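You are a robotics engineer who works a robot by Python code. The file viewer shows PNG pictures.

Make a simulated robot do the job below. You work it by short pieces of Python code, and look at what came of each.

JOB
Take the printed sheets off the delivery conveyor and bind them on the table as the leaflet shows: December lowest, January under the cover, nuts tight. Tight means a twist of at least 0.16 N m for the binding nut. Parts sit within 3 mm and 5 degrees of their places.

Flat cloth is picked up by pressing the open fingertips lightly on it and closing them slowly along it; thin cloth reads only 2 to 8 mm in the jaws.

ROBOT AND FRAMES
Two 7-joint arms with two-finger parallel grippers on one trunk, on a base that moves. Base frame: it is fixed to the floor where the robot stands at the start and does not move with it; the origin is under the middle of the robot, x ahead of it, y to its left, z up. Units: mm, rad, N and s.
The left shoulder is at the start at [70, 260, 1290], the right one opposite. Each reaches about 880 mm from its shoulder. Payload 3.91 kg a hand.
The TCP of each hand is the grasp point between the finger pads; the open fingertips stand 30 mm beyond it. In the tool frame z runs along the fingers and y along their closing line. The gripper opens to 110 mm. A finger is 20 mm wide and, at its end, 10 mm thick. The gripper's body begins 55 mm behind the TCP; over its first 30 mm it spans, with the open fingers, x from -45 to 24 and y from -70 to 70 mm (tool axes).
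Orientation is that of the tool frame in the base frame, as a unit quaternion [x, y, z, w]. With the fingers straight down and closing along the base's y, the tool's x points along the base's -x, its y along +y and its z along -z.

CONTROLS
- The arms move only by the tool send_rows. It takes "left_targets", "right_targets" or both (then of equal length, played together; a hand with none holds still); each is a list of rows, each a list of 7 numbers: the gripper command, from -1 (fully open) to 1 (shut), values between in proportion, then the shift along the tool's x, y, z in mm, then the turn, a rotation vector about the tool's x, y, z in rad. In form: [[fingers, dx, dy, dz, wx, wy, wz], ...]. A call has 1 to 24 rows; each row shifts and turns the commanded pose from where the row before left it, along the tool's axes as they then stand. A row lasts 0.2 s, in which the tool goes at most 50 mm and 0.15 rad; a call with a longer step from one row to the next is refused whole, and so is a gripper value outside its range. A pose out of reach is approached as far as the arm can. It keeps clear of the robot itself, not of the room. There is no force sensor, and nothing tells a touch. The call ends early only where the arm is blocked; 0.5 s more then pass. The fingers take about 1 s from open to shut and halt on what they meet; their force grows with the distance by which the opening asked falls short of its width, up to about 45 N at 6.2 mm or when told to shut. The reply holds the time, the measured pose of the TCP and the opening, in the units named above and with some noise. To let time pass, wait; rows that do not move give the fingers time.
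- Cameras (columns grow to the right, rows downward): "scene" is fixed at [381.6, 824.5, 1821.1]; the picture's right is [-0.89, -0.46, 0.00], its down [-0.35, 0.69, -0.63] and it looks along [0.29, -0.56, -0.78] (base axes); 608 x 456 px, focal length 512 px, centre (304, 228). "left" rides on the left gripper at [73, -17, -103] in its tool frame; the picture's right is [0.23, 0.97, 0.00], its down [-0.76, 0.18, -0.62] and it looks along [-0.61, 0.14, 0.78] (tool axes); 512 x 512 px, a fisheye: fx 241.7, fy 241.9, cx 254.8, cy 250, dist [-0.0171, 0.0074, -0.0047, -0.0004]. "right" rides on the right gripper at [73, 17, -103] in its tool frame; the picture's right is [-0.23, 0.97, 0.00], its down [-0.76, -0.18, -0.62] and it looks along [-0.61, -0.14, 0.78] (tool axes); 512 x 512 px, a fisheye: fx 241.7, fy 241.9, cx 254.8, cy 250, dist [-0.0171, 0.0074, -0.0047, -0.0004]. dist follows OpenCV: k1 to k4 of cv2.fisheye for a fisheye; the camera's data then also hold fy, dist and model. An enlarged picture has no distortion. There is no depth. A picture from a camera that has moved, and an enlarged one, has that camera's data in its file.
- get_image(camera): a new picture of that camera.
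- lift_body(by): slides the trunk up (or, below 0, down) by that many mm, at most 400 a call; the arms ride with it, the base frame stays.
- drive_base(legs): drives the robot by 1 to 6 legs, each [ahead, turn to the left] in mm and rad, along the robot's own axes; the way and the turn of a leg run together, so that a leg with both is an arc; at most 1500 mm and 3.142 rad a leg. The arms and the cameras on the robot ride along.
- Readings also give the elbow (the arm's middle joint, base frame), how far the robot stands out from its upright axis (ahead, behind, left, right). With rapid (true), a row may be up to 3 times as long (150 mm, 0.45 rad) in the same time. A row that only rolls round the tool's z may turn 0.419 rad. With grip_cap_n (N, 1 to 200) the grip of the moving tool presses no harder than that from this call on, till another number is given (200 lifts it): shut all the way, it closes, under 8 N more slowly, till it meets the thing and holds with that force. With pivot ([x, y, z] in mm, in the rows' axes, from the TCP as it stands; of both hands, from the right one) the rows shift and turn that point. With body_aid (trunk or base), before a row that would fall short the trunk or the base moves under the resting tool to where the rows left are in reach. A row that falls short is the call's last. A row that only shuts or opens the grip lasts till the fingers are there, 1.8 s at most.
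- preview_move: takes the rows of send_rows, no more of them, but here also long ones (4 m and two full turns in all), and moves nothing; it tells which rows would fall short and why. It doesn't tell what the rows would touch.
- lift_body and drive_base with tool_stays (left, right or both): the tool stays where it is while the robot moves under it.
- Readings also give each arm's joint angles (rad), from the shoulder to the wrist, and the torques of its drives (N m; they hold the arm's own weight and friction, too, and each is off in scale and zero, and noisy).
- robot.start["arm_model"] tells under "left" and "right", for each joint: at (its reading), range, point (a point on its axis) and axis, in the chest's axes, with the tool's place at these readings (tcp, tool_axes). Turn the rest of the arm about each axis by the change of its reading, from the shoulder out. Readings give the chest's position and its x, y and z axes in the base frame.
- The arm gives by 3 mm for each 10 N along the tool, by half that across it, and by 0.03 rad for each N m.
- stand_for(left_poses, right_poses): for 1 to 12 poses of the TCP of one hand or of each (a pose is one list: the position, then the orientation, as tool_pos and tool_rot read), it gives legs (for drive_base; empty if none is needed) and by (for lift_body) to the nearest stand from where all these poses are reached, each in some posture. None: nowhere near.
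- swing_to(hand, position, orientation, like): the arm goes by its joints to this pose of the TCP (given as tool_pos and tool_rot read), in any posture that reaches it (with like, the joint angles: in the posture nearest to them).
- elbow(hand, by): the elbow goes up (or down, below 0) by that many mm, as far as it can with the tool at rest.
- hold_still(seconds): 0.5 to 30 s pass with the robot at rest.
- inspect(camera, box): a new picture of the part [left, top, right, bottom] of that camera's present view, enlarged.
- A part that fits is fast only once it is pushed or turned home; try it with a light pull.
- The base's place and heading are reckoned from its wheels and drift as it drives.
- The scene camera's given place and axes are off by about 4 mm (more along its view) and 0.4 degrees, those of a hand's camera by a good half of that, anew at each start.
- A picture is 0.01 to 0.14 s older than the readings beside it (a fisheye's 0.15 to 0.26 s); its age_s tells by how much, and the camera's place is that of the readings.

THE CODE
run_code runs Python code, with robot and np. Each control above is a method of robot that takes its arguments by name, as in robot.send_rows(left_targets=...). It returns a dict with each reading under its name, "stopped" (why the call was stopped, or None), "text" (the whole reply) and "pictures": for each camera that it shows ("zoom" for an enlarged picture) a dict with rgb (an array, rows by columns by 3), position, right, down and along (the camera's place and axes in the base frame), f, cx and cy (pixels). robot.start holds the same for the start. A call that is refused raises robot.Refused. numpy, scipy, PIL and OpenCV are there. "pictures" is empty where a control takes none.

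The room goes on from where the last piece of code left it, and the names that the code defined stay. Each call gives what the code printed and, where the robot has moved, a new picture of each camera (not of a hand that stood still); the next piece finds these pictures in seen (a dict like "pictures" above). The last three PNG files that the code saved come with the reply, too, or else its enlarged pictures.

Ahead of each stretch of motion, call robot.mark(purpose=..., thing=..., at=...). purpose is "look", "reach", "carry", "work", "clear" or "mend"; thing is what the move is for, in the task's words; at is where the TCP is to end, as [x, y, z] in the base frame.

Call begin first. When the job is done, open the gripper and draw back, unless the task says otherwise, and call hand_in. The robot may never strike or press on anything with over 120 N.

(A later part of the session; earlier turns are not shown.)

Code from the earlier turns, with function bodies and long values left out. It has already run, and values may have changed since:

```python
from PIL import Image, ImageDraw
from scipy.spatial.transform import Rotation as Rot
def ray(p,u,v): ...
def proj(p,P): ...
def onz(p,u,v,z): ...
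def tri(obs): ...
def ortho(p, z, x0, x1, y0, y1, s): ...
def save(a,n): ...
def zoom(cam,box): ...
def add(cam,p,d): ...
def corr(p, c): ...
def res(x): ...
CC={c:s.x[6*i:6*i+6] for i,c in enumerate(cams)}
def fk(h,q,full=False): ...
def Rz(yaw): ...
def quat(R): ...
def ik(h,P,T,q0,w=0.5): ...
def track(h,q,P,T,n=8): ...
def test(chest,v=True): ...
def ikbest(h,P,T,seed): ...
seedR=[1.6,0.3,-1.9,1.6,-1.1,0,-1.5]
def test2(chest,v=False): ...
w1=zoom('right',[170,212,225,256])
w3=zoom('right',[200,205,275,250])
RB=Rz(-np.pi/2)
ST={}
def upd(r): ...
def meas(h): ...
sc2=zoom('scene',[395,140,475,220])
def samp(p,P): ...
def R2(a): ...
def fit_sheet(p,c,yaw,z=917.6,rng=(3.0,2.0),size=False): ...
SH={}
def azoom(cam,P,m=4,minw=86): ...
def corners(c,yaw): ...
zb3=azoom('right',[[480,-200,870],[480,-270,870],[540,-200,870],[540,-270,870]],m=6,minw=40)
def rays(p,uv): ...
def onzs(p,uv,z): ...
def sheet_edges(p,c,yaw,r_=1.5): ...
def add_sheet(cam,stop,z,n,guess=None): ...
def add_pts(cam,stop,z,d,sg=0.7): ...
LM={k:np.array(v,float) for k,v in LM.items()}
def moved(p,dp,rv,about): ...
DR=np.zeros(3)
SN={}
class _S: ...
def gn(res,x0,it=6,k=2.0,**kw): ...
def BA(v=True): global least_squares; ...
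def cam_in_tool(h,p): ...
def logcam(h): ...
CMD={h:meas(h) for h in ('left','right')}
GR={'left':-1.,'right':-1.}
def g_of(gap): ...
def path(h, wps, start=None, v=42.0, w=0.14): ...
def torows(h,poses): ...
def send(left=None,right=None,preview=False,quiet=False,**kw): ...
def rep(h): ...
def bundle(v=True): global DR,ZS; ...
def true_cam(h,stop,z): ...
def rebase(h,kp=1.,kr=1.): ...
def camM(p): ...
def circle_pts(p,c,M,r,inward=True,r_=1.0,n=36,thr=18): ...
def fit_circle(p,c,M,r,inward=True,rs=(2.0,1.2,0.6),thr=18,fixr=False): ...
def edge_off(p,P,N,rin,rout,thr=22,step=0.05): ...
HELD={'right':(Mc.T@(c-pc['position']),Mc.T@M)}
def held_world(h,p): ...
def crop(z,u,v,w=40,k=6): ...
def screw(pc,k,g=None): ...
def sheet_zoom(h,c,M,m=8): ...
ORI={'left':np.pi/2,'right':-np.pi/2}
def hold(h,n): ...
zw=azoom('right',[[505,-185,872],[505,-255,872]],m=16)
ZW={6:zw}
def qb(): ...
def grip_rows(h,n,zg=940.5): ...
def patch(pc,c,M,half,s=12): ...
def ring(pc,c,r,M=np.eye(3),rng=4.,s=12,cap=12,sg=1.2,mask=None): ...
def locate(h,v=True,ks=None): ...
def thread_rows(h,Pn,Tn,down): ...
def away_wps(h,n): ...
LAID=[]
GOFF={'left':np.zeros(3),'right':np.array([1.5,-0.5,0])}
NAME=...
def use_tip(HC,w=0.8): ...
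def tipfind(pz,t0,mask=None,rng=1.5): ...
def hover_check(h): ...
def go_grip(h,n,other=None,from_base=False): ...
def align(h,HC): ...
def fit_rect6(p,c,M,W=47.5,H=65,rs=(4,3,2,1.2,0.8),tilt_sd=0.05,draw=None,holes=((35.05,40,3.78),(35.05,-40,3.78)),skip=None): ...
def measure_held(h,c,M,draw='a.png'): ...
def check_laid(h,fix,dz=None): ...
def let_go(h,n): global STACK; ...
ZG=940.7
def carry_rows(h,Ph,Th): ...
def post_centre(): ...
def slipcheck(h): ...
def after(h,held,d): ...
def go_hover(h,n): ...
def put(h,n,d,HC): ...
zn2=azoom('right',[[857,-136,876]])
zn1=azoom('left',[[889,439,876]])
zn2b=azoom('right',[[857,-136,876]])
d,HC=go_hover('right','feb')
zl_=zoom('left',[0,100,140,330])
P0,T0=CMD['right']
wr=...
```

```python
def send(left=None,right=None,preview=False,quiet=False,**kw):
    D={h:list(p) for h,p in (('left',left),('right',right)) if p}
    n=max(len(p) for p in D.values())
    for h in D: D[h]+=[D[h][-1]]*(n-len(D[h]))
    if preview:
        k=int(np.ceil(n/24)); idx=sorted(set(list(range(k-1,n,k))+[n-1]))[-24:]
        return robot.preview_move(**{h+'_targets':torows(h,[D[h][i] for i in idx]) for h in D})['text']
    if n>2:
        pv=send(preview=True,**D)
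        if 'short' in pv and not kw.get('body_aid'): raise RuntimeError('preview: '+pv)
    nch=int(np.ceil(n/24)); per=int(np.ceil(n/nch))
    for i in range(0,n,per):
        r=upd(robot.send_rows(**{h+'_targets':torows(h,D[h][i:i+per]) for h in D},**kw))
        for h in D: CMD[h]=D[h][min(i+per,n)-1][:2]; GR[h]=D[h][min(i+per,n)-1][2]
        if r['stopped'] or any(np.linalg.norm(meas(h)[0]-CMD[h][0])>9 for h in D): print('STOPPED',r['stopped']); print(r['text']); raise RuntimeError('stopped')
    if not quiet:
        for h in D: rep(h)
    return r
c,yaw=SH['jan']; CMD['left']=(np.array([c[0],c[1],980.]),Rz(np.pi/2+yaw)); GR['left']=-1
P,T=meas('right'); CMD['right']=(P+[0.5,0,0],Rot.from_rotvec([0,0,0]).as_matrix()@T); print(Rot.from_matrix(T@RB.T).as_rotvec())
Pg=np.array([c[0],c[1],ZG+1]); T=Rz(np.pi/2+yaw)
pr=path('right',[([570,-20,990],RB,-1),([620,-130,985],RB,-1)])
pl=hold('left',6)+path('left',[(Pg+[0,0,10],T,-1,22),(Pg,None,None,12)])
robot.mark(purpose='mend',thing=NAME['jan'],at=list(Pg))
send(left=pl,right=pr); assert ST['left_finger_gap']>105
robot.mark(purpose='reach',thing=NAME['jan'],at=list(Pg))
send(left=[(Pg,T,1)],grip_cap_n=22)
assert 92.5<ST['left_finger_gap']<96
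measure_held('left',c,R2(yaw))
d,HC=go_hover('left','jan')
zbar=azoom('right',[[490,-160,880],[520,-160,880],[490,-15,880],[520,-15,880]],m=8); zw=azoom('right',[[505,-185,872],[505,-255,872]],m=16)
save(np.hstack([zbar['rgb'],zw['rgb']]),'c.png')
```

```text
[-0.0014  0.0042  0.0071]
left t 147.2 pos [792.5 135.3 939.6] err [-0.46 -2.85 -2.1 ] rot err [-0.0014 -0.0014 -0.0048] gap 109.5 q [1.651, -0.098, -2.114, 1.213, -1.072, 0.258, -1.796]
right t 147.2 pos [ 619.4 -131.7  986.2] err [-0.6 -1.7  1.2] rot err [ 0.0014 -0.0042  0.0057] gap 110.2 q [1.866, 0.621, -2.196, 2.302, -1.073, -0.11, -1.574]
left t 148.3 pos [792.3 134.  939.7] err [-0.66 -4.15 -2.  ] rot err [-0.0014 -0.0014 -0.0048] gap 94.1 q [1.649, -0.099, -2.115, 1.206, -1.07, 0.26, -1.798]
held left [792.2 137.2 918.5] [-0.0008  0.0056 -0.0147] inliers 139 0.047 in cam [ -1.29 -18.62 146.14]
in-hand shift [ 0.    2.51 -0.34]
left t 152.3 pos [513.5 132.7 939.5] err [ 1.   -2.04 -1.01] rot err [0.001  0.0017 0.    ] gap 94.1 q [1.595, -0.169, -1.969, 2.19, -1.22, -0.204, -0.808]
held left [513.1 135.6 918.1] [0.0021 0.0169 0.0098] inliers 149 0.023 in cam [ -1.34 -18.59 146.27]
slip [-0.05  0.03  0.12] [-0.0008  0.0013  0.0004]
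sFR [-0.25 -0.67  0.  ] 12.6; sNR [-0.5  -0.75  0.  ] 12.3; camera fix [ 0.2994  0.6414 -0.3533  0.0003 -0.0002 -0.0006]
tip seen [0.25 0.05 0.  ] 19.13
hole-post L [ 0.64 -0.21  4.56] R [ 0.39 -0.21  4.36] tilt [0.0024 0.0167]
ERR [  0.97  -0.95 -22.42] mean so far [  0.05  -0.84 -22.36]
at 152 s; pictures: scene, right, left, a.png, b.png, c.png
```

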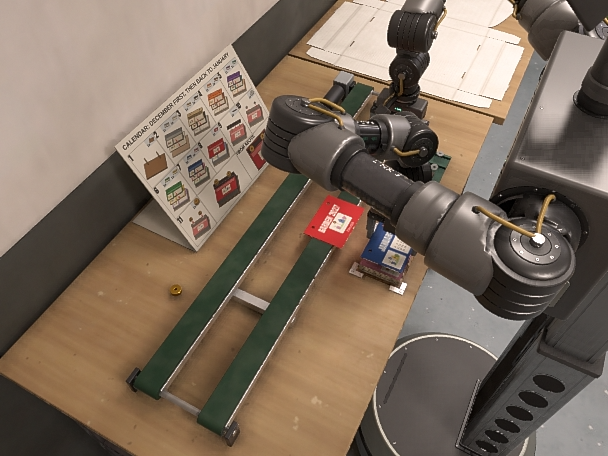

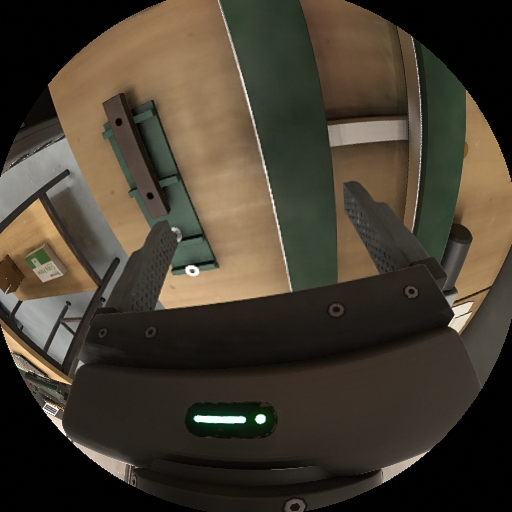

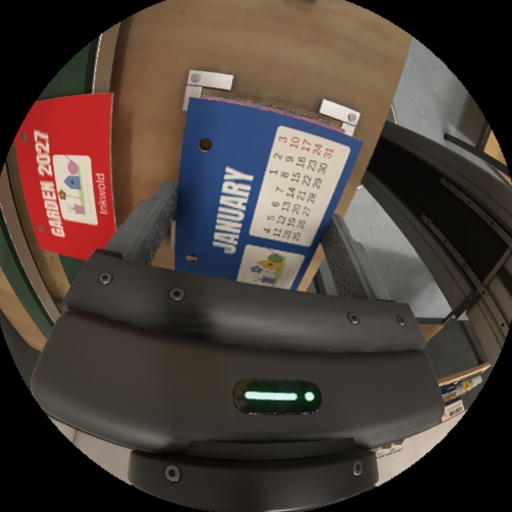

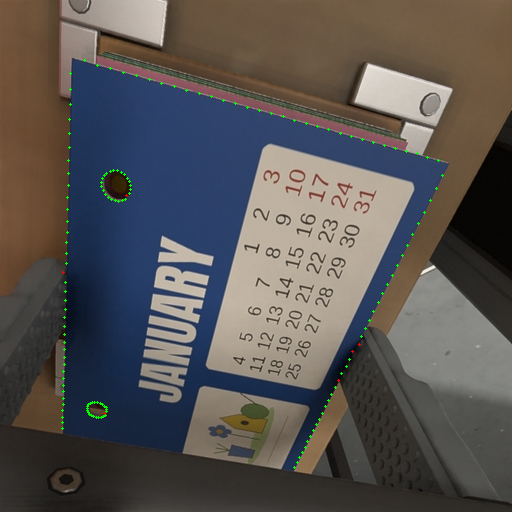

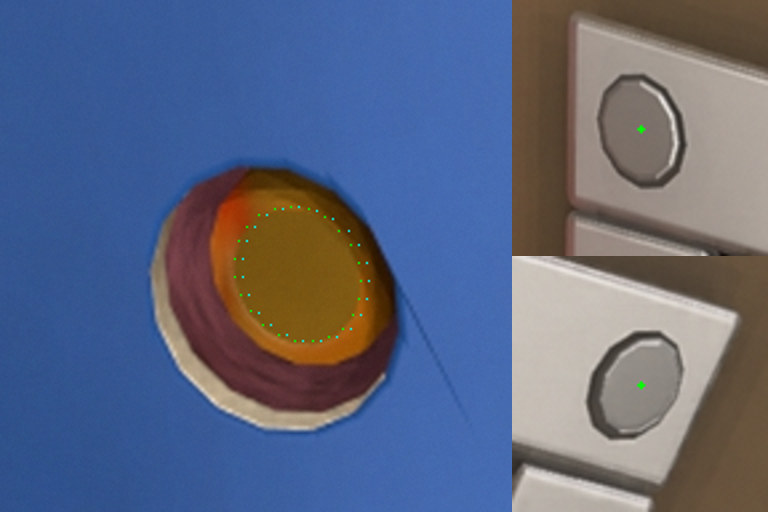

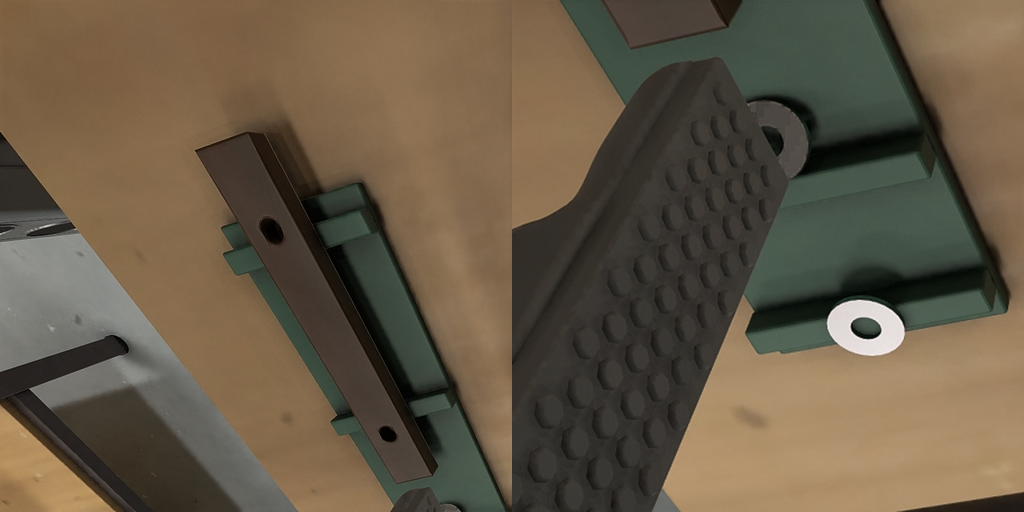

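```python
ZW[9]=zw; zbar9=zbar
held=put('left','jan',d,HC); print(LAID[-1]); assert held is None
GOFF['left']=np.array([0,1.0,1.0])
def away_wps(h,n):
    P0,T0=CMD[h]; c,yaw=SH[n]; d=c-P0; d[2]=0; u=d/np.linalg.norm(d)
    return [([P0[0],P0[1],955.],None,-1,30),(np.r_[(P0+u*35)[:2],985],None,-1),(np.r_[(c-u*25)[:2],988],Rz(ORI[h]+yaw),-1),([c[0],c[1],980],None,-1,28)]
go_grip('left','cov',from_base=True)
d,HC=go_hover('left','cov')
```

```text
to correct [ 0.58 -0.26  4.46] 0.0028
left t 154.4 pos [512.7 132.5 918.3] err [ 0.94 -2.36 -0.02] rot err [ 0.0011 -0.0096 -0.0041] gap 94.3 q [1.546, -0.187, -2.03, 2.152, -1.201, -0.265, -0.833]
held left [510.8 135.8 900.5] [-0.0014 -0.0419  0.0081] inliers 123 0.024 in cam [ -1.09 -17.18 144.58]
slip [ 0.25  1.42 -1.69] [ 0.014 -0.034 -0.027]
SLIPPED
('feb', 887.9)
Traceback (most recent call last):
  File "code74", line 3, in <module>
    held=put('left','jan',d,HC); print(LAID[-1]); assert held is None
                                                         ^^^^^^^^^^^^
AssertionError
at 154 s; pictures: scene, left, a.png
```

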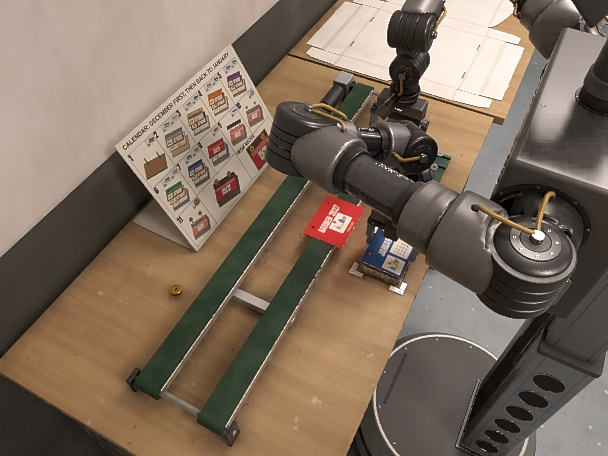

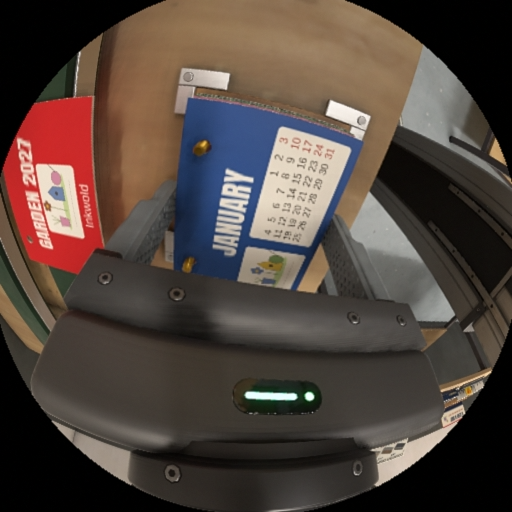

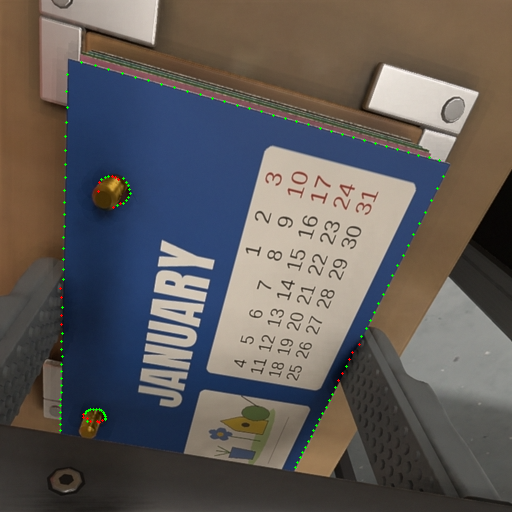

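```python
let_go('left','jan'); after('left',held,d); print(LAID[-1]); assert LAID[-1][1]<892
GOFF['left']=np.array([0,1.0,1.0])
def away_wps(h,n):
    P0,T0=CMD[h]; c,yaw=SH[n]; d=c-P0; d[2]=0; u=d/np.linalg.norm(d)
    return [([P0[0],P0[1],955.],None,-1,30),(np.r_[(P0+u*35)[:2],985],None,-1),(np.r_[(c-u*25)[:2],988],Rz(ORI[h]+yaw),-1),([c[0],c[1],980],None,-1,28)]
go_grip('left','cov',from_base=True)
d,HC=go_hover('left','cov')
```

```text
lies at [512.95 136.07 889.77] [-0.0022 -0.0038  0.0074] 107 0.015
tip moved [-0.3  -0.35  0.  ] 32.1
err [ -0.12  -1.37 -23.85] hole-post L [ -1.52  -0.41 -18.98] R [ -1.48  -0.4  -18.96]
('jan', 889.8)
left t 158.1 pos [653.4 134.  938.3] err [ 0.52 -4.13 -3.4 ] rot err [ 0.0042  0.0014 -0.0039] gap 94.0 q [1.618, -0.021, -1.988, 1.785, -1.155, -0.04, -1.34]
held left [653.5 137.2 919.5] [-0.0013 -0.004   0.0102] inliers 138 0.038 in cam [ -0.97 -18.98 144.59]
in-hand shift [-0.    1.22  0.65]
left t 161.6 pos [513.7 134.  938.2] err [ 1.37 -1.84 -1.32] rot err [-0.0004  0.0002 -0.0042] gap 94.0 q [1.627, -0.18, -1.997, 2.203, -1.176, -0.204, -0.799]
held left [513.5 137.1 918.4] [-0.0062  0.0006  0.0107] inliers 129 0.035 in cam [ -1.04 -18.91 144.76]
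slip [-0.06  0.07  0.17] [-0.0014  0.0005  0.0005]
sFR [0.33 0.75 0.  ] 12.7; sNR [-0.08  0.75  0.  ] 12.8; camera fix [-0.1732 -0.6967 -0.5905 -0.0003  0.      0.0001]
tip seen [-0.35  0.    0.  ] 18.44
hole-post L [0.34 0.16 4.84] R [0.28 0.17 5.37] tilt [-0.0065  0.0007]
ERR [  0.94  -0.67 -22.34] mean so far [  0.23  -0.86 -22.37]
at 162 s; pictures: scene, left, c.png, a.png, b.png
```

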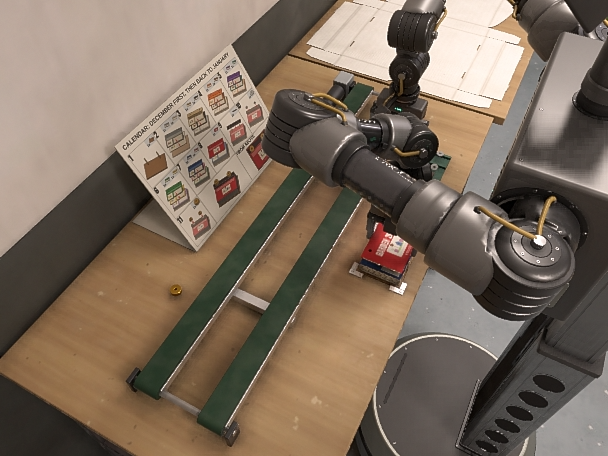

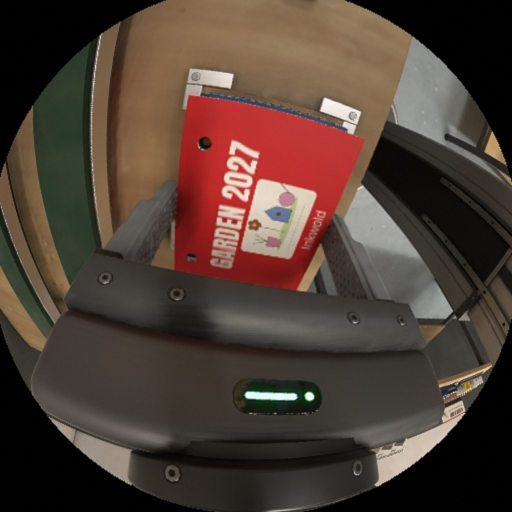

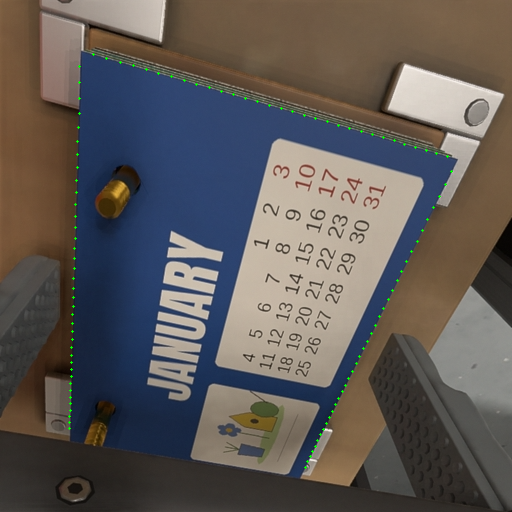

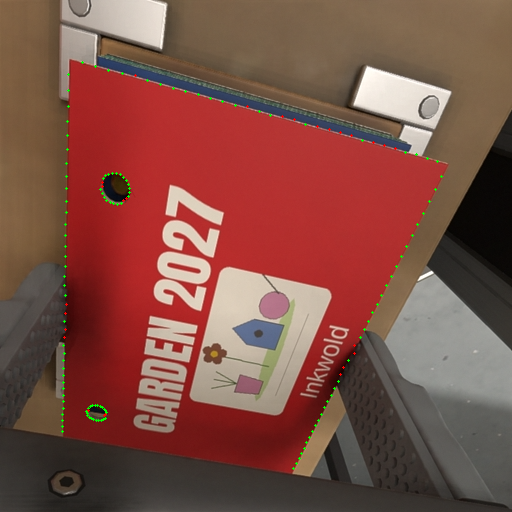

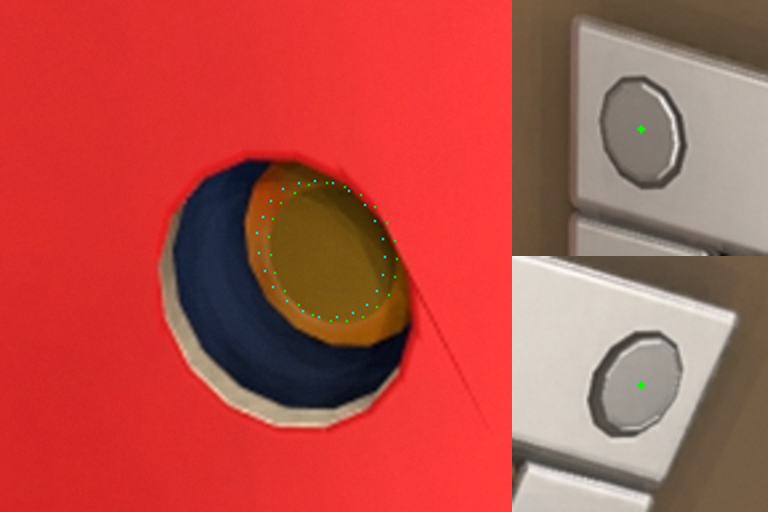

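```python
BX,BD=0.0,0.0
held=put('left','cov',d,HC); print(LAID[-1])
fix,_=locate('left',False)
# open fingertips of both hands, for their place in the camera
fl1=zoom('left',[120,160,206,246]); fl2=zoom('left',[305,195,391,281])
fr1=zoom('right',[120,205,206,291]); fr2=zoom('right',[320,165,406,251])
save(np.vstack([np.hstack([fl1['rgb'],fl2['rgb']]),np.hstack([fr1['rgb'],fr2['rgb']])]),'b.png')
save(np.hstack([zn1['rgb'],zn2b['rgb']]),'a.png')
```

```text
to correct [0.57 0.17 5.1 ] -0.0003
left t 163.7 pos [512.5 132.2 922.2] err [ 0.65 -3.51  2.21] rot err [-0.0032 -0.0139 -0.0024] gap 94.1 q [1.588, -0.194, -2.03, 2.176, -1.178, -0.25, -0.806]
held left [512.6 134.6 902.3] [ 0.0001 -0.0126  0.0129] inliers 128 0.044 in cam [ -1.06 -18.91 144.7 ]
slip [-0.02  0.   -0.06] [-0.005 -0.    -0.   ]
lies at [513.13 135.57 892.02] [-0.0014 -0.0028  0.0089] 107 0.018
tip moved [ 0.35 -0.15  0.  ] 29.6
err [  0.26  -1.11 -21.89] hole-post L [ -0.63  -0.4  -14.  ] R [ -0.57  -0.39 -13.77]
('cov', 892.0)
at 164 s; pictures: scene, left, c.png, b.png, a.png
```

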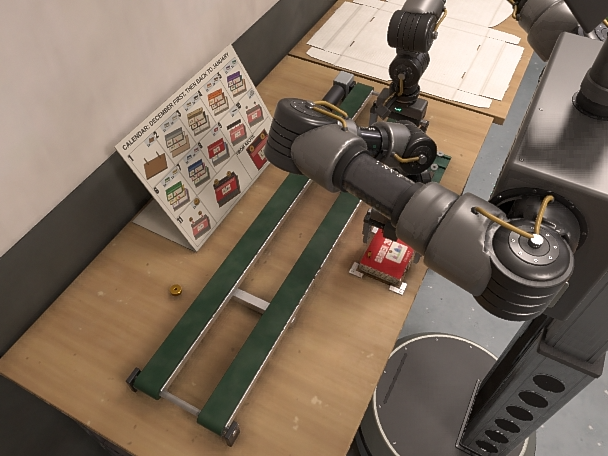

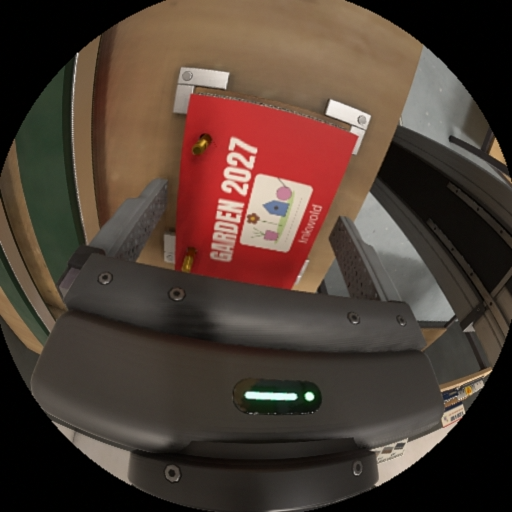

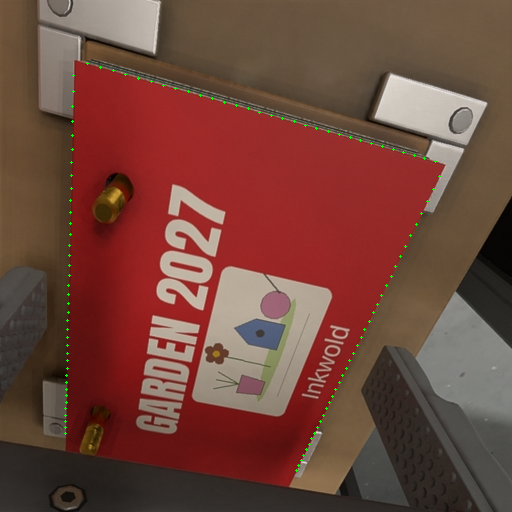

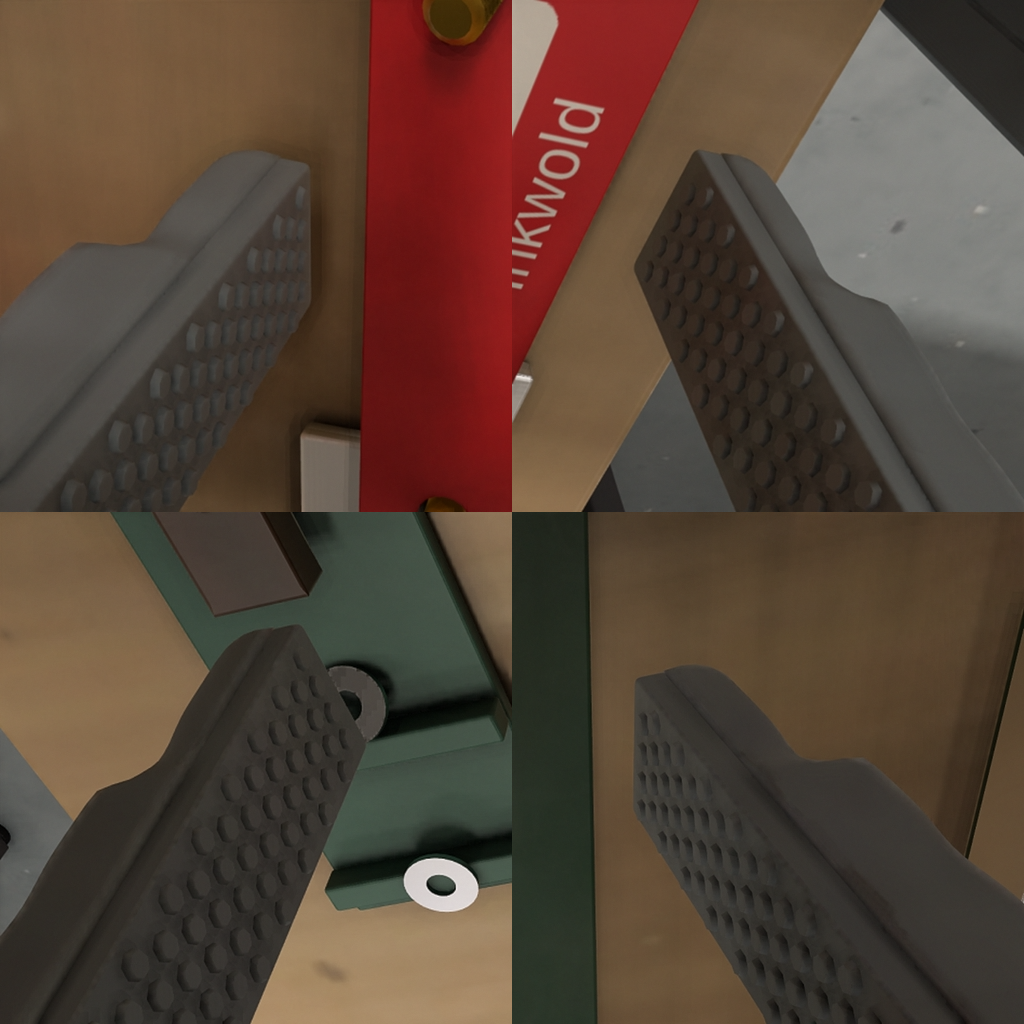

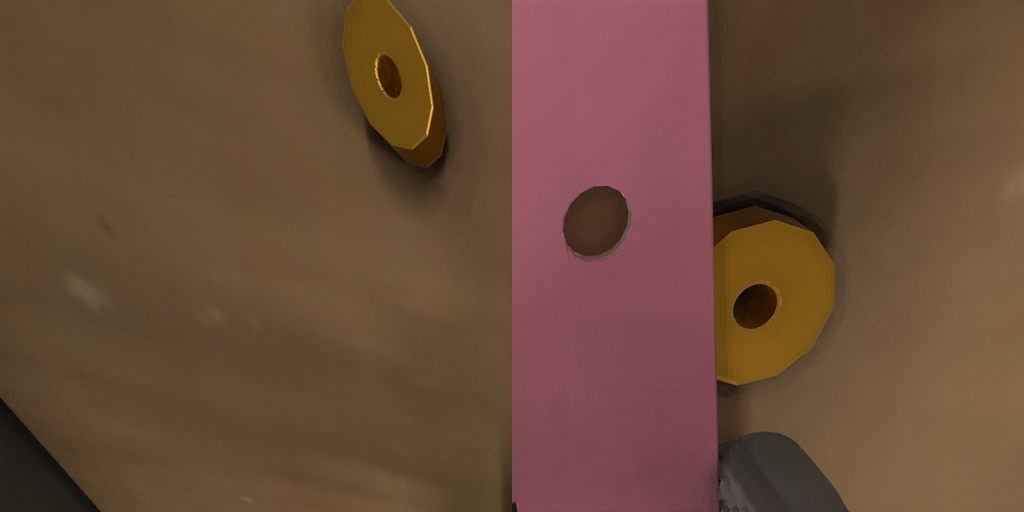

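```python
keepLM={k:LM[k].copy() for k in LM}
qb(); LM.update(keepLM)
def wc(cam,stop,z):
    p=corr(z,CC[cam])
    if (cam,stop) in SN: n=SN[cam,stop]; p=moved(p,n[:3],n[3:],p['position'])
    if stop==0: p=moved(p,np.r_[DR[:2],0],[0,0,DR[2]],np.array([225.,125,0]))
    return p
S2=wc('scene',0,sc2); W3=wc('right',0,w3); W1=wc('right',0,w1); B9=wc('right',9,zbar9); Z1=wc('right',1,zb3); Z6=wc('right',6,ZW[6]); Z9=wc('right',9,ZW[9])
print('bar hole L',tri([(S2,202,331),(W3,379,261.5),(B9,271,230)]))
print('bar hole R',tri([(S2,262.5,213),(W3,134.5,310.5),(B9,388,434)]))
print('bar top FL',tri([(S2,160,363),(W3,464,272),(B9,246,132)]))
print('bar bottom FL',tri([(S2,158,378),(B9,264,134)]))
print('bar top FR',tri([(S2,259,172),(W3,71,348),(B9,432,475)]))
print('bar top NR',tri([(S2,299,184),(W3,52,298),(B9,395,482)]))
print('washer1',tri([(S2,300.5,153),(W1,246.5,281),(Z1,407,255.5),(Z6,268.5,183)]))
print('washer2',tri([(S2,334.5,76.5),(Z1,261.5,305.5),(Z6,387,372),(Z9,866-512,327)]))
print('tray corner top',tri([(S2,275,57),(Z1,321,393)]), tri([(S2,125,347),(W3,420,299),(B9,360,183)]))
sn1=zoom('scene',[150,270,200,310]); sn2=zoom('scene',[285,115,335,155]); sw=zoom('scene',[410,140,465,185])
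save(np.hstack([sn1['rgb'],sn2['rgb']]),'a.png'); save(sw['rgb'],'b.png')
```

```text
bar hole L (array([514.3089, -49.1108, 884.5675]), [0.37, 0.26, 0.58])
bar hole R (array([ 515.0033, -129.3678,  884.5063]), [0.44, 0.48, 0.83])
bar top FL (array([523.9665, -24.0166, 884.1817]), [0.73, 0.49, 0.95])
bar bottom FL (array([523.352 , -24.4267, 873.5178]), [0.3, 0.3])
bar top FR (array([ 524.9174, -154.0578,  884.0226]), [0.65, 0.27, 0.88])
bar top NR (array([ 505.5418, -153.5313,  884.6075]), [0.82, 0.92, 0.64])
washer1 (array([ 514.3399, -186.7561,  871.7528]), [0.19, 0.17, 0.08, 0.19])
washer2 (array([ 516.1039, -238.8544,  876.2413]), [0.4, 0.44, 0.42, 1.15])
tray corner top (array([ 546.5381, -249.1059,  866.2325]), [0.43, 0.43]) (array([544.3418, -42.3623, 864.7771]), [0.16, 0.74, 0.75])
at 164 s; pictures: a.png, b.png
```

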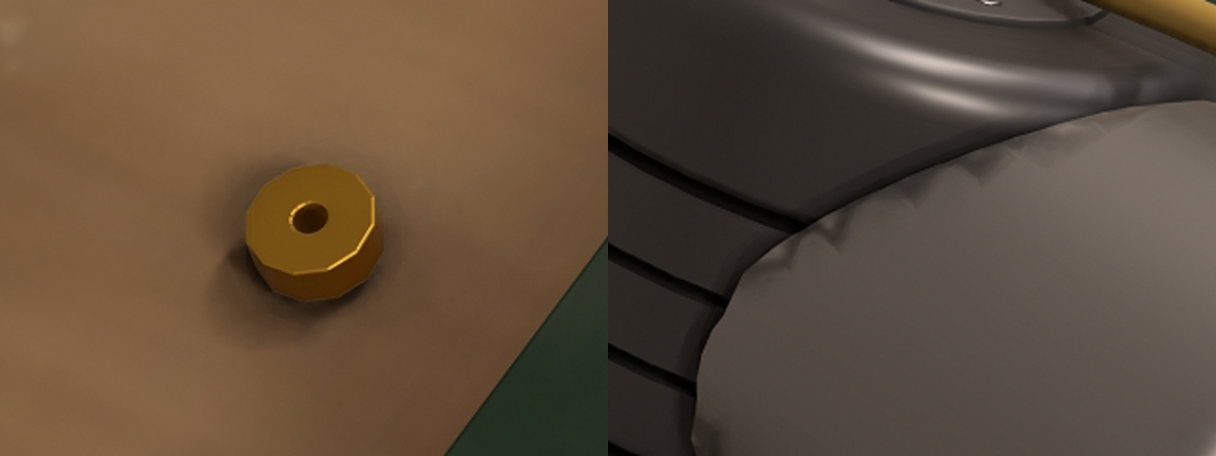

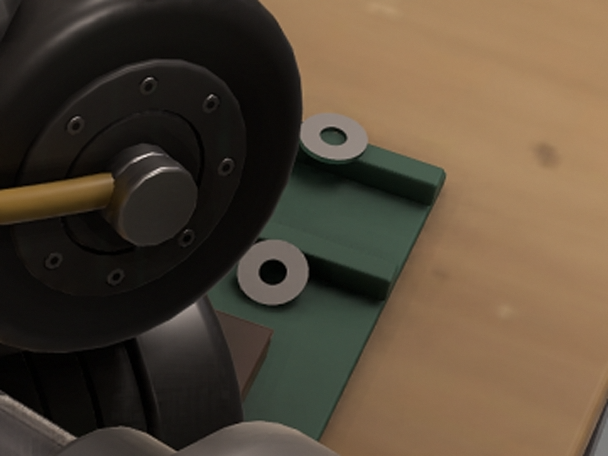

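```python
def fit_ring3d(views,c,rv,ro,ri,rs=(1.5,1.0,0.6,0.4),draw=None,fixr=False,thr=16):
    c=np.array(c,float); M=Rot.from_rotvec(rv).as_matrix(); a=np.linspace(0,2*np.pi,40,endpoint=False); U0=np.c_[np.cos(a),np.sin(a),0*a]
    for r_ in rs:
        obs=[]
        for p in views:
            for j,(r,sgn) in enumerate(((ro,1),(ri,-1))):
                U=U0@M.T; P=c+U*r; o=edge_off(p,P,sgn*U,r_,r_,thr=thr); ok=~np.isnan(o)
                obs.append((p,j,(P+sgn*U*o[:,None])[ok]-p['position'],U0[ok]))
        def f(x):
            Mx=M@Rot.from_rotvec([x[3],x[4],0]).as_matrix(); out=[]
            for p,j,D,U in obs:
                P=c+x[:3]+U@Mx.T*((ro,ri)[j]+x[5+j]); T=np.c_[-U[:,1],U[:,0],U[:,2]]@Mx.T
                n=np.cross(P-p['position'],T); n/=np.linalg.norm(n,axis=1)[:,None]; out.append((D*n).sum(1)/.12)
            return np.r_[np.concatenate(out),x[:3]/3,x[3:5]/.3,x[5:]/(0.001 if fixr else 1.)]
        s=gn(f,np.zeros(7),it=4,k=1.5); c=c+s.x[:3]; M=M@Rot.from_rotvec([s.x[3],s.x[4],0]).as_matrix(); ro+=s.x[5]; ri+=s.x[6]
    if draw:
        ims=[]
        for p in views:
            uv=proj(p,c); w=int(np.abs(proj(p,c+U0@M.T*ro)-uv).max()*1.5); k=256/(2*w); u0,v0=int(uv[0])-w,int(uv[1])-w
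            I=Image.fromarray(p['rgb']).crop((u0,v0,u0+2*w,v0+2*w)).resize((256,256),Image.BICUBIC); dr=ImageDraw.Draw(I)
            for r in (ro,ri):
                for u,v in proj(p,c+U0@M.T*r): dr.point([(u+.5-u0)*k,(v+.5-v0)*k],fill='lime')
            ims.append(np.array(I))
        save(np.hstack(ims),draw)
    return c,M,ro,ri,float(np.median(abs(s.fun))*.12)
SW=wc('scene',0,sw)
r1=fit_ring3d([SW,W1,Z1,Z6],[514.3,-186.8,871.75],[-0.45,0,0],9.5,3.6,draw='a.png'); print(r1[0],r1[1][:,2],r1[2:])
r2=fit_ring3d([SW,Z1,Z6],[516.1,-238.8,876.2],[0,0,0],9.5,3.6,draw='b.png'); print(r2[0],r2[1][:,2],r2[2:])
N1s=wc('scene',0,sn1); N1l=corr(zn1,CC['left']); N2a=wc('right',8,zn2); N2b=corr(zn2b,CC['right'])
print('nut1',tri([(N1s,309,217),(N1l,388,76)]))
print('nut2',tri([(N2a,244,295),(N2b,756-512,305.5)]), onz(N2a,244,295,874),onz(N2b,756-512,305.5,874))
for nm,p,pts in (('n1',N1s,[(245,240),(248,207),(268,178),(298,165),(331,163),(360,175),(374,198),(375,226),(358,252),(329,269),(295,274),(265,264)]),):
    Q=np.array([onz(p,u,v,874) for u,v in pts]); cq=Q.mean(0); print(cq,np.linalg.norm(Q-cq,axis=1).round(1),np.degrees(np.arctan2((Q-cq)[:,1],(Q-cq)[:,0])).round()%30)
t=onz(N1s,295,274,874); o,dd=ray(N1s,305,302); print('nut height',874-(o+dd*((t-o)[:2]@dd[:2])/(dd[:2]@dd[:2]))[2])
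```

```text
[ 514.3075 -186.7122  871.7418] [-0.0052  0.4637  0.886 ] (np.float64(8.974857551578367), np.float64(3.5248947181241324), 0.07400815723306664)
[ 516.0857 -238.6896  875.8189] [-0.0018 -0.0007  1.    ] (np.float64(8.979421652412174), np.float64(3.548794790051791), 0.04234429033555642)
nut1 (array([891.3691, 436.9004, 869.1096]), [0.01, 0.01])
nut2 (array([ 856.3607, -132.8768,  891.3592]), [0.25, 0.25]) [ 860.6136 -138.0235  874.    ] [ 861.0616 -139.2452  874.    ]
[888.1332 438.6973 874.    ] [13.  12.8 13.2 12.6 12.3 12.2 11.9 12.4 12.5 12.4 12.6 12.6] [21. 18. 16. 19. 20. 19. 19. 19. 20. 21. 22. 22.]
nut height 10.172402906926777
at 164 s; pictures: a.png, b.png
```

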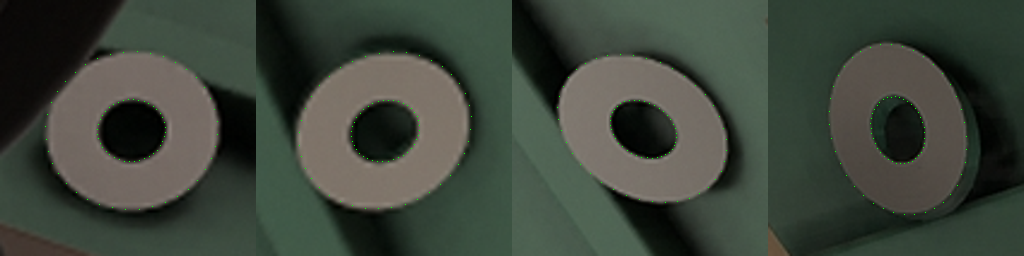

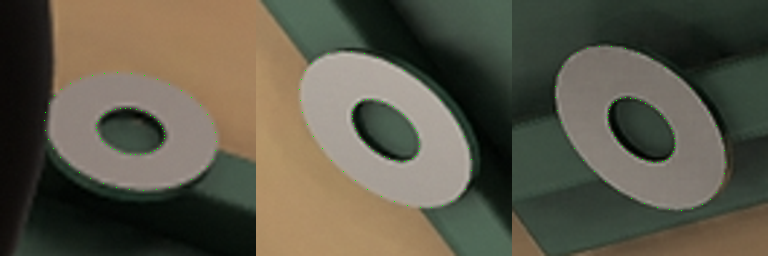

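```python
Rt=Rot.from_rotvec([0.482,0,0]).as_matrix()@RB
tests=[('right',[515,-89,965],RB),('right',[515,-89,904],RB),('right',[515,-20,965],RB),('right',[514,-182,950],RB),('right',[514,-182,894],RB),('right',[516,-239,950],Rz(0)),('right',[516,-239,950],Rz(-np.pi)),('right',[516,-239,897],Rz(-np.pi)),('right',[548,84,935],Rt),('right',[548,176,935],Rz(-np.pi)),('right',[548,176,935],Rz(0)),('right',[861,-139,892],Rz(-np.pi)),('right',[861,-139,892],RB),('right',[548,96,930],Rz(0)),('left',[889,439,892],Rz(np.pi)),('left',[548,176,930],Rz(0))]
for dz in (60,80):
    print(dz)
    for h,P,T in tests:
        q,e,mg=ikbest(h,np.array(P)-[227,125,1291+dz],T,seedR); print(h,P,round(e,1),q.round(2),'j',mg[:6].argmin()+1,mg[:6].min().round(2))
```

```text
60
right [515, -89, 965] 0.1 [ 1.56  0.38 -2.26  2.48 -1.1  -0.54 -1.17] j 4 0.04
right [515, -89, 904] 0.1 [ 1.35  0.45 -2.2   2.31 -1.13 -0.63 -1.36] j 4 0.2
right [515, -20, 965] 0.1 [ 1.57  0.14 -2.22  2.41 -1.1  -0.47 -0.98] j 4 0.11
right [514, -182, 950] 0.1 [ 1.46  0.83 -2.17  2.44 -1.15 -0.56 -1.63] j 4 0.07
right [514, -182, 894] 0.1 [ 1.22  0.86 -2.03  2.28 -1.12 -0.64 -1.82] j 4 0.23
right [516, -239, 950] 0.2 [ 1.4   1.09 -2.05  2.38 -1.16 -0.5   2.78] j 4 0.13
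right [516, -239, 950] 0.1 [ 1.39  1.09 -2.04  2.38 -1.17 -0.5  -0.36] j 4 0.13
right [516, -239, 897] 0.1 [ 1.13  1.08 -1.88  2.24 -1.11 -0.58 -0.52] j 4 0.27
right [548, 84, 935] 0.0 [ 1.11  0.44 -1.75  2.17 -0.93 -0.57 -1.7 ] j 4 0.34
right [548, 176, 935] 0.1 [ 1.45 -0.26 -2.04  1.81 -1.17 -0.21  0.48] j 2 0.14
right [548, 176, 935] 0.1 [ 1.48 -0.27 -2.07  1.81 -1.13 -0.2  -2.65] j 2 0.13
right [861, -139, 892] 0.0 [ 1.34  0.27 -1.93  0.78 -1.11  0.13 -0.99] j 5 0.35
right [861, -139, 892] 0.2 [ 0.65  0.   -0.01  1.07  0.04 -1.71  1.53] j 6 0.29
right [548, 96, 930] 0.0 [ 1.48 -0.09 -2.12  2.02 -1.11 -0.31 -2.65] j 2 0.31
left [889, 439, 892] 0.2 [ 1.35  0.18 -2.23  0.48 -0.99  0.48 -1.05] j 3 0.33
left [548, 176, 930] 0.0 [ 1.49 -0.04 -2.14  2.07 -1.1  -0.34 -2.66] j 5 0.36
80
right [515, -89, 965] 0.1 [ 1.49  0.4  -2.25  2.43 -1.12 -0.57 -1.23] j 4 0.09
right [515, -89, 904] 0.1 [ 1.28  0.48 -2.17  2.25 -1.13 -0.65 -1.44] j 4 0.26
right [515, -20, 965] 0.1 [ 1.5   0.15 -2.22  2.36 -1.12 -0.5  -1.03] j 4 0.16
right [514, -182, 950] 0.1 [ 1.37  0.84 -2.13  2.39 -1.14 -0.59 -1.69] j 4 0.13
right [514, -182, 894] 0.0 [ 1.13  0.87 -1.97  2.22 -1.1  -0.66 -1.89] j 4 0.29
right [516, -239, 950] 0.1 [ 1.29  1.09 -1.98  2.33 -1.15 -0.54  2.72] j 4 0.18
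right [516, -239, 950] 0.1 [ 1.29  1.09 -1.98  2.33 -1.15 -0.54 -0.42] j 4 0.18
right [516, -239, 897] 0.0 [ 1.03  1.08 -1.81  2.18 -1.08 -0.61 -0.59] j 4 0.33
right [548, 84, 935] 0.0 [ 1.04  0.46 -1.72  2.12 -0.91 -0.58 -1.79] j 4 0.39
right [548, 176, 935] 0.1 [ 1.39 -0.25 -2.04  1.76 -1.18 -0.25  0.43] j 2 0.15
right [548, 176, 935] 0.1 [ 1.42 -0.27 -2.08  1.77 -1.13 -0.23 -2.69] j 2 0.13
right [861, -139, 892] 0.0 [ 1.29  0.24 -1.91  0.68 -1.1   0.13 -1.05] j 5 0.36
right [861, -139, 892] 0.1 [ 0.66  0.02  0.07  0.98 -0.33 -1.64  1.84] j 6 0.36
right [548, 96, 930] 0.0 [ 1.43 -0.08 -2.14  1.97 -1.1  -0.34 -2.7 ] j 2 0.32
left [889, 439, 892] 0.3 [ 1.31  0.15 -2.38  0.44 -0.88  0.58 -0.96] j 3 0.19
left [548, 176, 930] 0.0 [ 1.43 -0.03 -2.15  2.02 -1.1  -0.37 -2.71] j 5 0.37
at 164 s; pictures: none, as the robot has not moved
```

```python
# nominal camera-in-tool from the readings
def cit(h):
    sg=1 if h=='right' else -1
    al=np.array([-0.6069,-0.1413*sg,0.7821]); rt=np.array([-0.2268*sg,0.9739,0]); al/=np.linalg.norm(al); rt-=al*(rt@al); rt/=np.linalg.norm(rt)
    return dict(position=np.array([73.,17.*sg,-103.]),right=rt,down=np.cross(al,rt),along=al)
def in_tool(h,z):
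    q=dict(z); q.update(cit(h)); return corr(q,CC[h])
for h,L_ in (('left',((fl1,(309.5,165),-55),(fl1,(311,305),-55),(fl2,(185,149),55),(fl2,(122,268),55))),('right',((fr1,(301,112),-55),(fr1,(367,236),-55),(fr2,(123,166),55),(fr2,(122.5,302),55)))):
    out=[]
    for z,uv,y in L_:
        o,dd=ray(in_tool(h,z),*uv); out.append(o+dd*(y-o[1])/dd[1])
    print(h,np.array(out).round(1).tolist(),np.mean(out,0))
    p=in_tool(h,dict(f=1,cx=0,cy=0)); print('held sheet in tool',p['position']+camM(p)@HELD[h][0])
NUT1=np.array([888.3,438.5,874.]); Tn1=Rz(np.radians(184.5))
P0,T0=CMD['left']; Ph=NUT1+[0,0,58]
pp=path('left',[([P0[0],P0[1],958],None,-1,30),([545,175,995],Rz(np.radians(100)),-0.9),([830,410,995],Rz(np.radians(175)),g_of(48)),(Ph+[-8,-4,35],Tn1,None,30),(Ph+[0,0,10],None,None,22),(Ph,None,None,8)])
robot.mark(purpose='reach',thing='binding nut',at=list(NUT1+[0,0,17]))
send(left=pp,quiet=True); upd(robot.hold_still(seconds=0.5)); rep('left')
zn=azoom('left',[NUT1]); sn1=zoom('scene',[150,270,200,310]); save(zn['rgb'],'a.png'); save(sn1['rgb'],'b.png')
```

```text
left [[11.2, -55.0, 26.1], [-8.2, -55.0, 26.2], [11.5, 55.0, 25.4], [-7.8, 55.0, 25.5]] [ 1.6793  0.     25.7913]
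held sheet in tool [-1.0903  0.1258 19.7369]
right [[9.9, -55.0, 26.1], [-9.3, -55.0, 25.6], [10.1, 55.0, 25.9], [-9.3, 55.0, 25.5]] [ 0.3279 -0.     25.7954]
held sheet in tool [ 0.8211 -0.357  22.4228]
left t 168.9 pos [890.1 437.2 933.1] err [ 1.8 -1.3  1.1] rot err [ 0.      0.     -0.0025] gap 48.2 q [1.593, 0.332, -2.178, 0.878, -1.103, 0.387, -0.857]
at 169 s; pictures: scene, left, a.png, b.png
```

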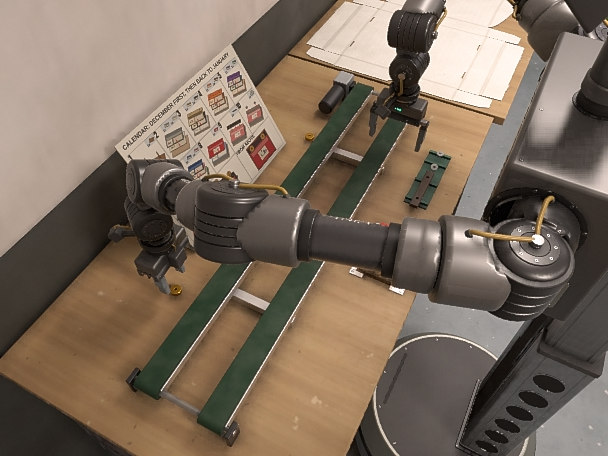

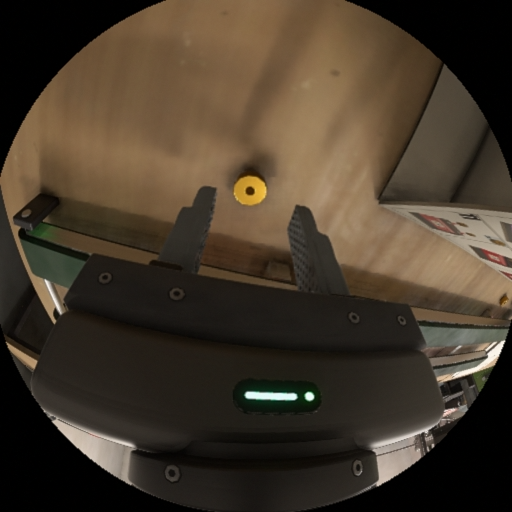

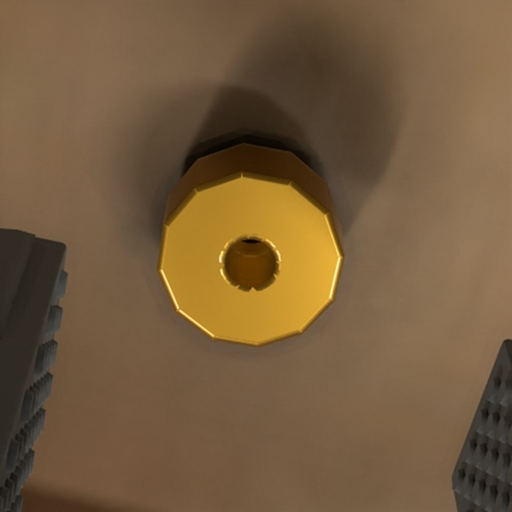

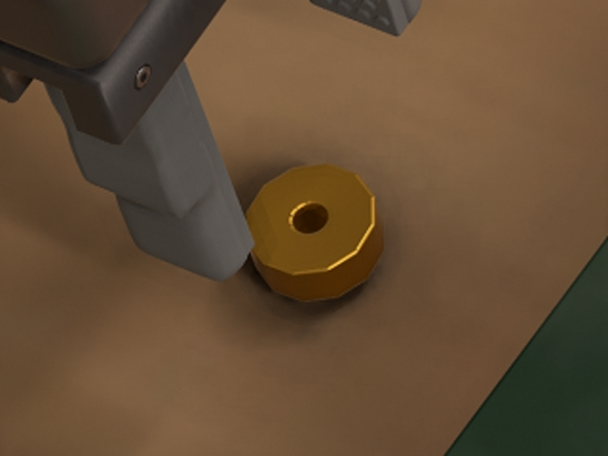

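```python
Nl=corr(zn,CC['left']); N1s=wc('scene',0,sn1)
vv=[(242,176),(291,183),(327,213),(342,257),(332,302),(302,334),(257,345),(213,337),(178,309),(160,268),(166,221),(197,188)]
Q=np.array([onz(Nl,u,v,874) for u,v in vv]); cq=Q.mean(0); print(cq,np.linalg.norm(Q-cq,axis=1).round(2),np.degrees(np.arctan2((Q-cq)[:,1],(Q-cq)[:,0])).round()%30)
uvc=proj(Nl,cq); X,e=tri([(Nl,*uvc),(N1s,310,219)]); print(X,e)
t=onz(Nl,242,176,874); o,dd=ray(Nl,244,142); print('height',874-(o+dd*((t-o)[:2]@dd[:2])/(dd[:2]@dd[:2]))[2])
print('hole',np.linalg.norm(onz(Nl,224,263,874)-onz(Nl,277,263,874)))
Nt=in_tool('left',zn); o,dd=ray(Nt,*uvc); dist=np.linalg.norm(X-Nl['position']); print('nut top in tool',o+dd*dist)
# the scene's view of the fingertip corner against the nut
print('camera',Nl['position'],'cmd',CMD['left'][0])
```

```text
[889.2596 439.5759 874.    ] [11.93 12.19 12.21 12.22 12.41 12.64 12.25 12.23 12.08 12.18 12.48 12.35] [22. 22. 22. 22. 20. 21. 21. 22. 21. 21. 20. 21.]
[888.7763 439.1743 873.1822] [0.32, 0.32]
height 12.150455050835262
hole 7.086362134514664
nut top in tool [-1.213  -2.1268 58.8211]
camera [ 961.7412  459.0732 1036.937 ] cmd [888.3 438.5 932. ]
at 169 s; pictures: none, as the robot has not moved
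```

```python
P0,T0=CMD['left']; Tn=R2(np.radians(1.7))@T0; Pg=P0+T0@[-2.9,-2.1,40.5]
robot.mark(purpose='reach',thing='binding nut',at=list(Pg))
g=GR['left']
send(left=[(Pg+[0,0,z],Tn,g) for z in (30,18,9,3,0)],quiet=True)
send(left=[(Pg,Tn,1)],grip_cap_n=20)
zn=azoom('left',[Pg-[0,0,18]]); save(zn['rgb'],'a.png')
```

```text
left t 172.1 pos [885.8 438.3 889.6] err [ 0.56 -2.07 -1.9 ] rot err [-0.0022  0.0039 -0.0002] gap 24.3 q [1.51, 0.314, -2.178, 0.812, -1.051, 0.37, -0.84]
at 172 s; pictures: scene, left, a.png
```

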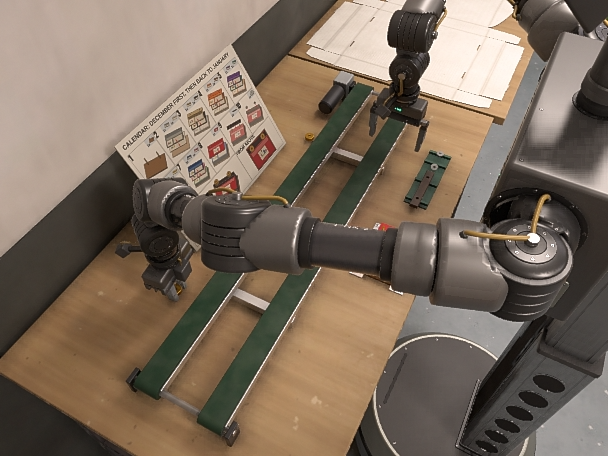

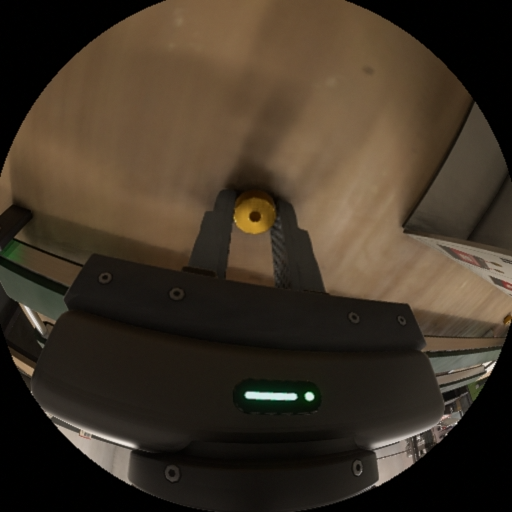

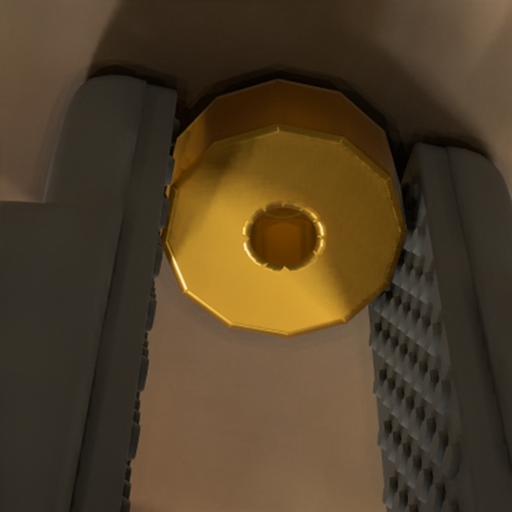

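```python
robot.mark(purpose='carry',thing='binding nut',at=[690,420,990])
r=upd(robot.lift_body(by=85,tool_stays='right')); print(r['text'])
CMD['left']=(CMD['left'][0]+[0,0,85],CMD['left'][1]); rep('left'); rep('right')
```

```text
t: 174.1
left_tool_pos: [887.4, 439.0, 974.2]
left_tool_rot: [0.999, 0.054, -0.002, 0.001]
left_finger_gap: 24.3
left_joint angles: [1.52, 0.314, -2.201, 0.824, -1.037, 0.384, -0.824]
left_joint torques: [37.73, 1.07, 5.46, -3.11, -0.15, 0.05, -0.06]
left_elbow: [664.9, 474.4, 1336.3]
right_tool_pos: [620.8, -131.9, 986.0]
right_tool_rot: [0.705, 0.709, 0.002, 0.001]
right_finger_gap: 110.2
right_joint angles: [1.662, 0.593, -2.251, 2.166, -0.988, -0.274, -1.688]
right_joint torques: [18.02, 0.7, 6.3, 1.83, -0.13, -0.02, 0.02]
right_elbow: [622.5, -329.6, 1381.8]
trunk travel left (down, up): [-885.0, 55.0]
robot x, y, heading: [225.9, 125.3, -0.004]
stands out: [756.0, 284.0, 434.0, 531.0]
chest position: [227.8, 124.6, 1371.7]
chest axes: [[1.0, -0.0062, -0.0004], [0.0062, 1.0, 0.0], [0.0004, 0.0, 1.0]]
left t 174.1 pos [887.4 439.  974.2] err [ 2.16 -1.37 -2.3 ] rot err [-0.0022  0.0039 -0.0002] gap 24.3 q [1.52, 0.314, -2.201, 0.824, -1.037, 0.384, -0.824]
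right t 174.1 pos [ 620.8 -131.9  986. ] err [ 0.8 -1.9  1. ] rot err [ 0.0014 -0.0042  0.0057] gap 110.2 q [1.662, 0.593, -2.251, 2.166, -0.988, -0.274, -1.688]
at 174 s; pictures: scene, left
```

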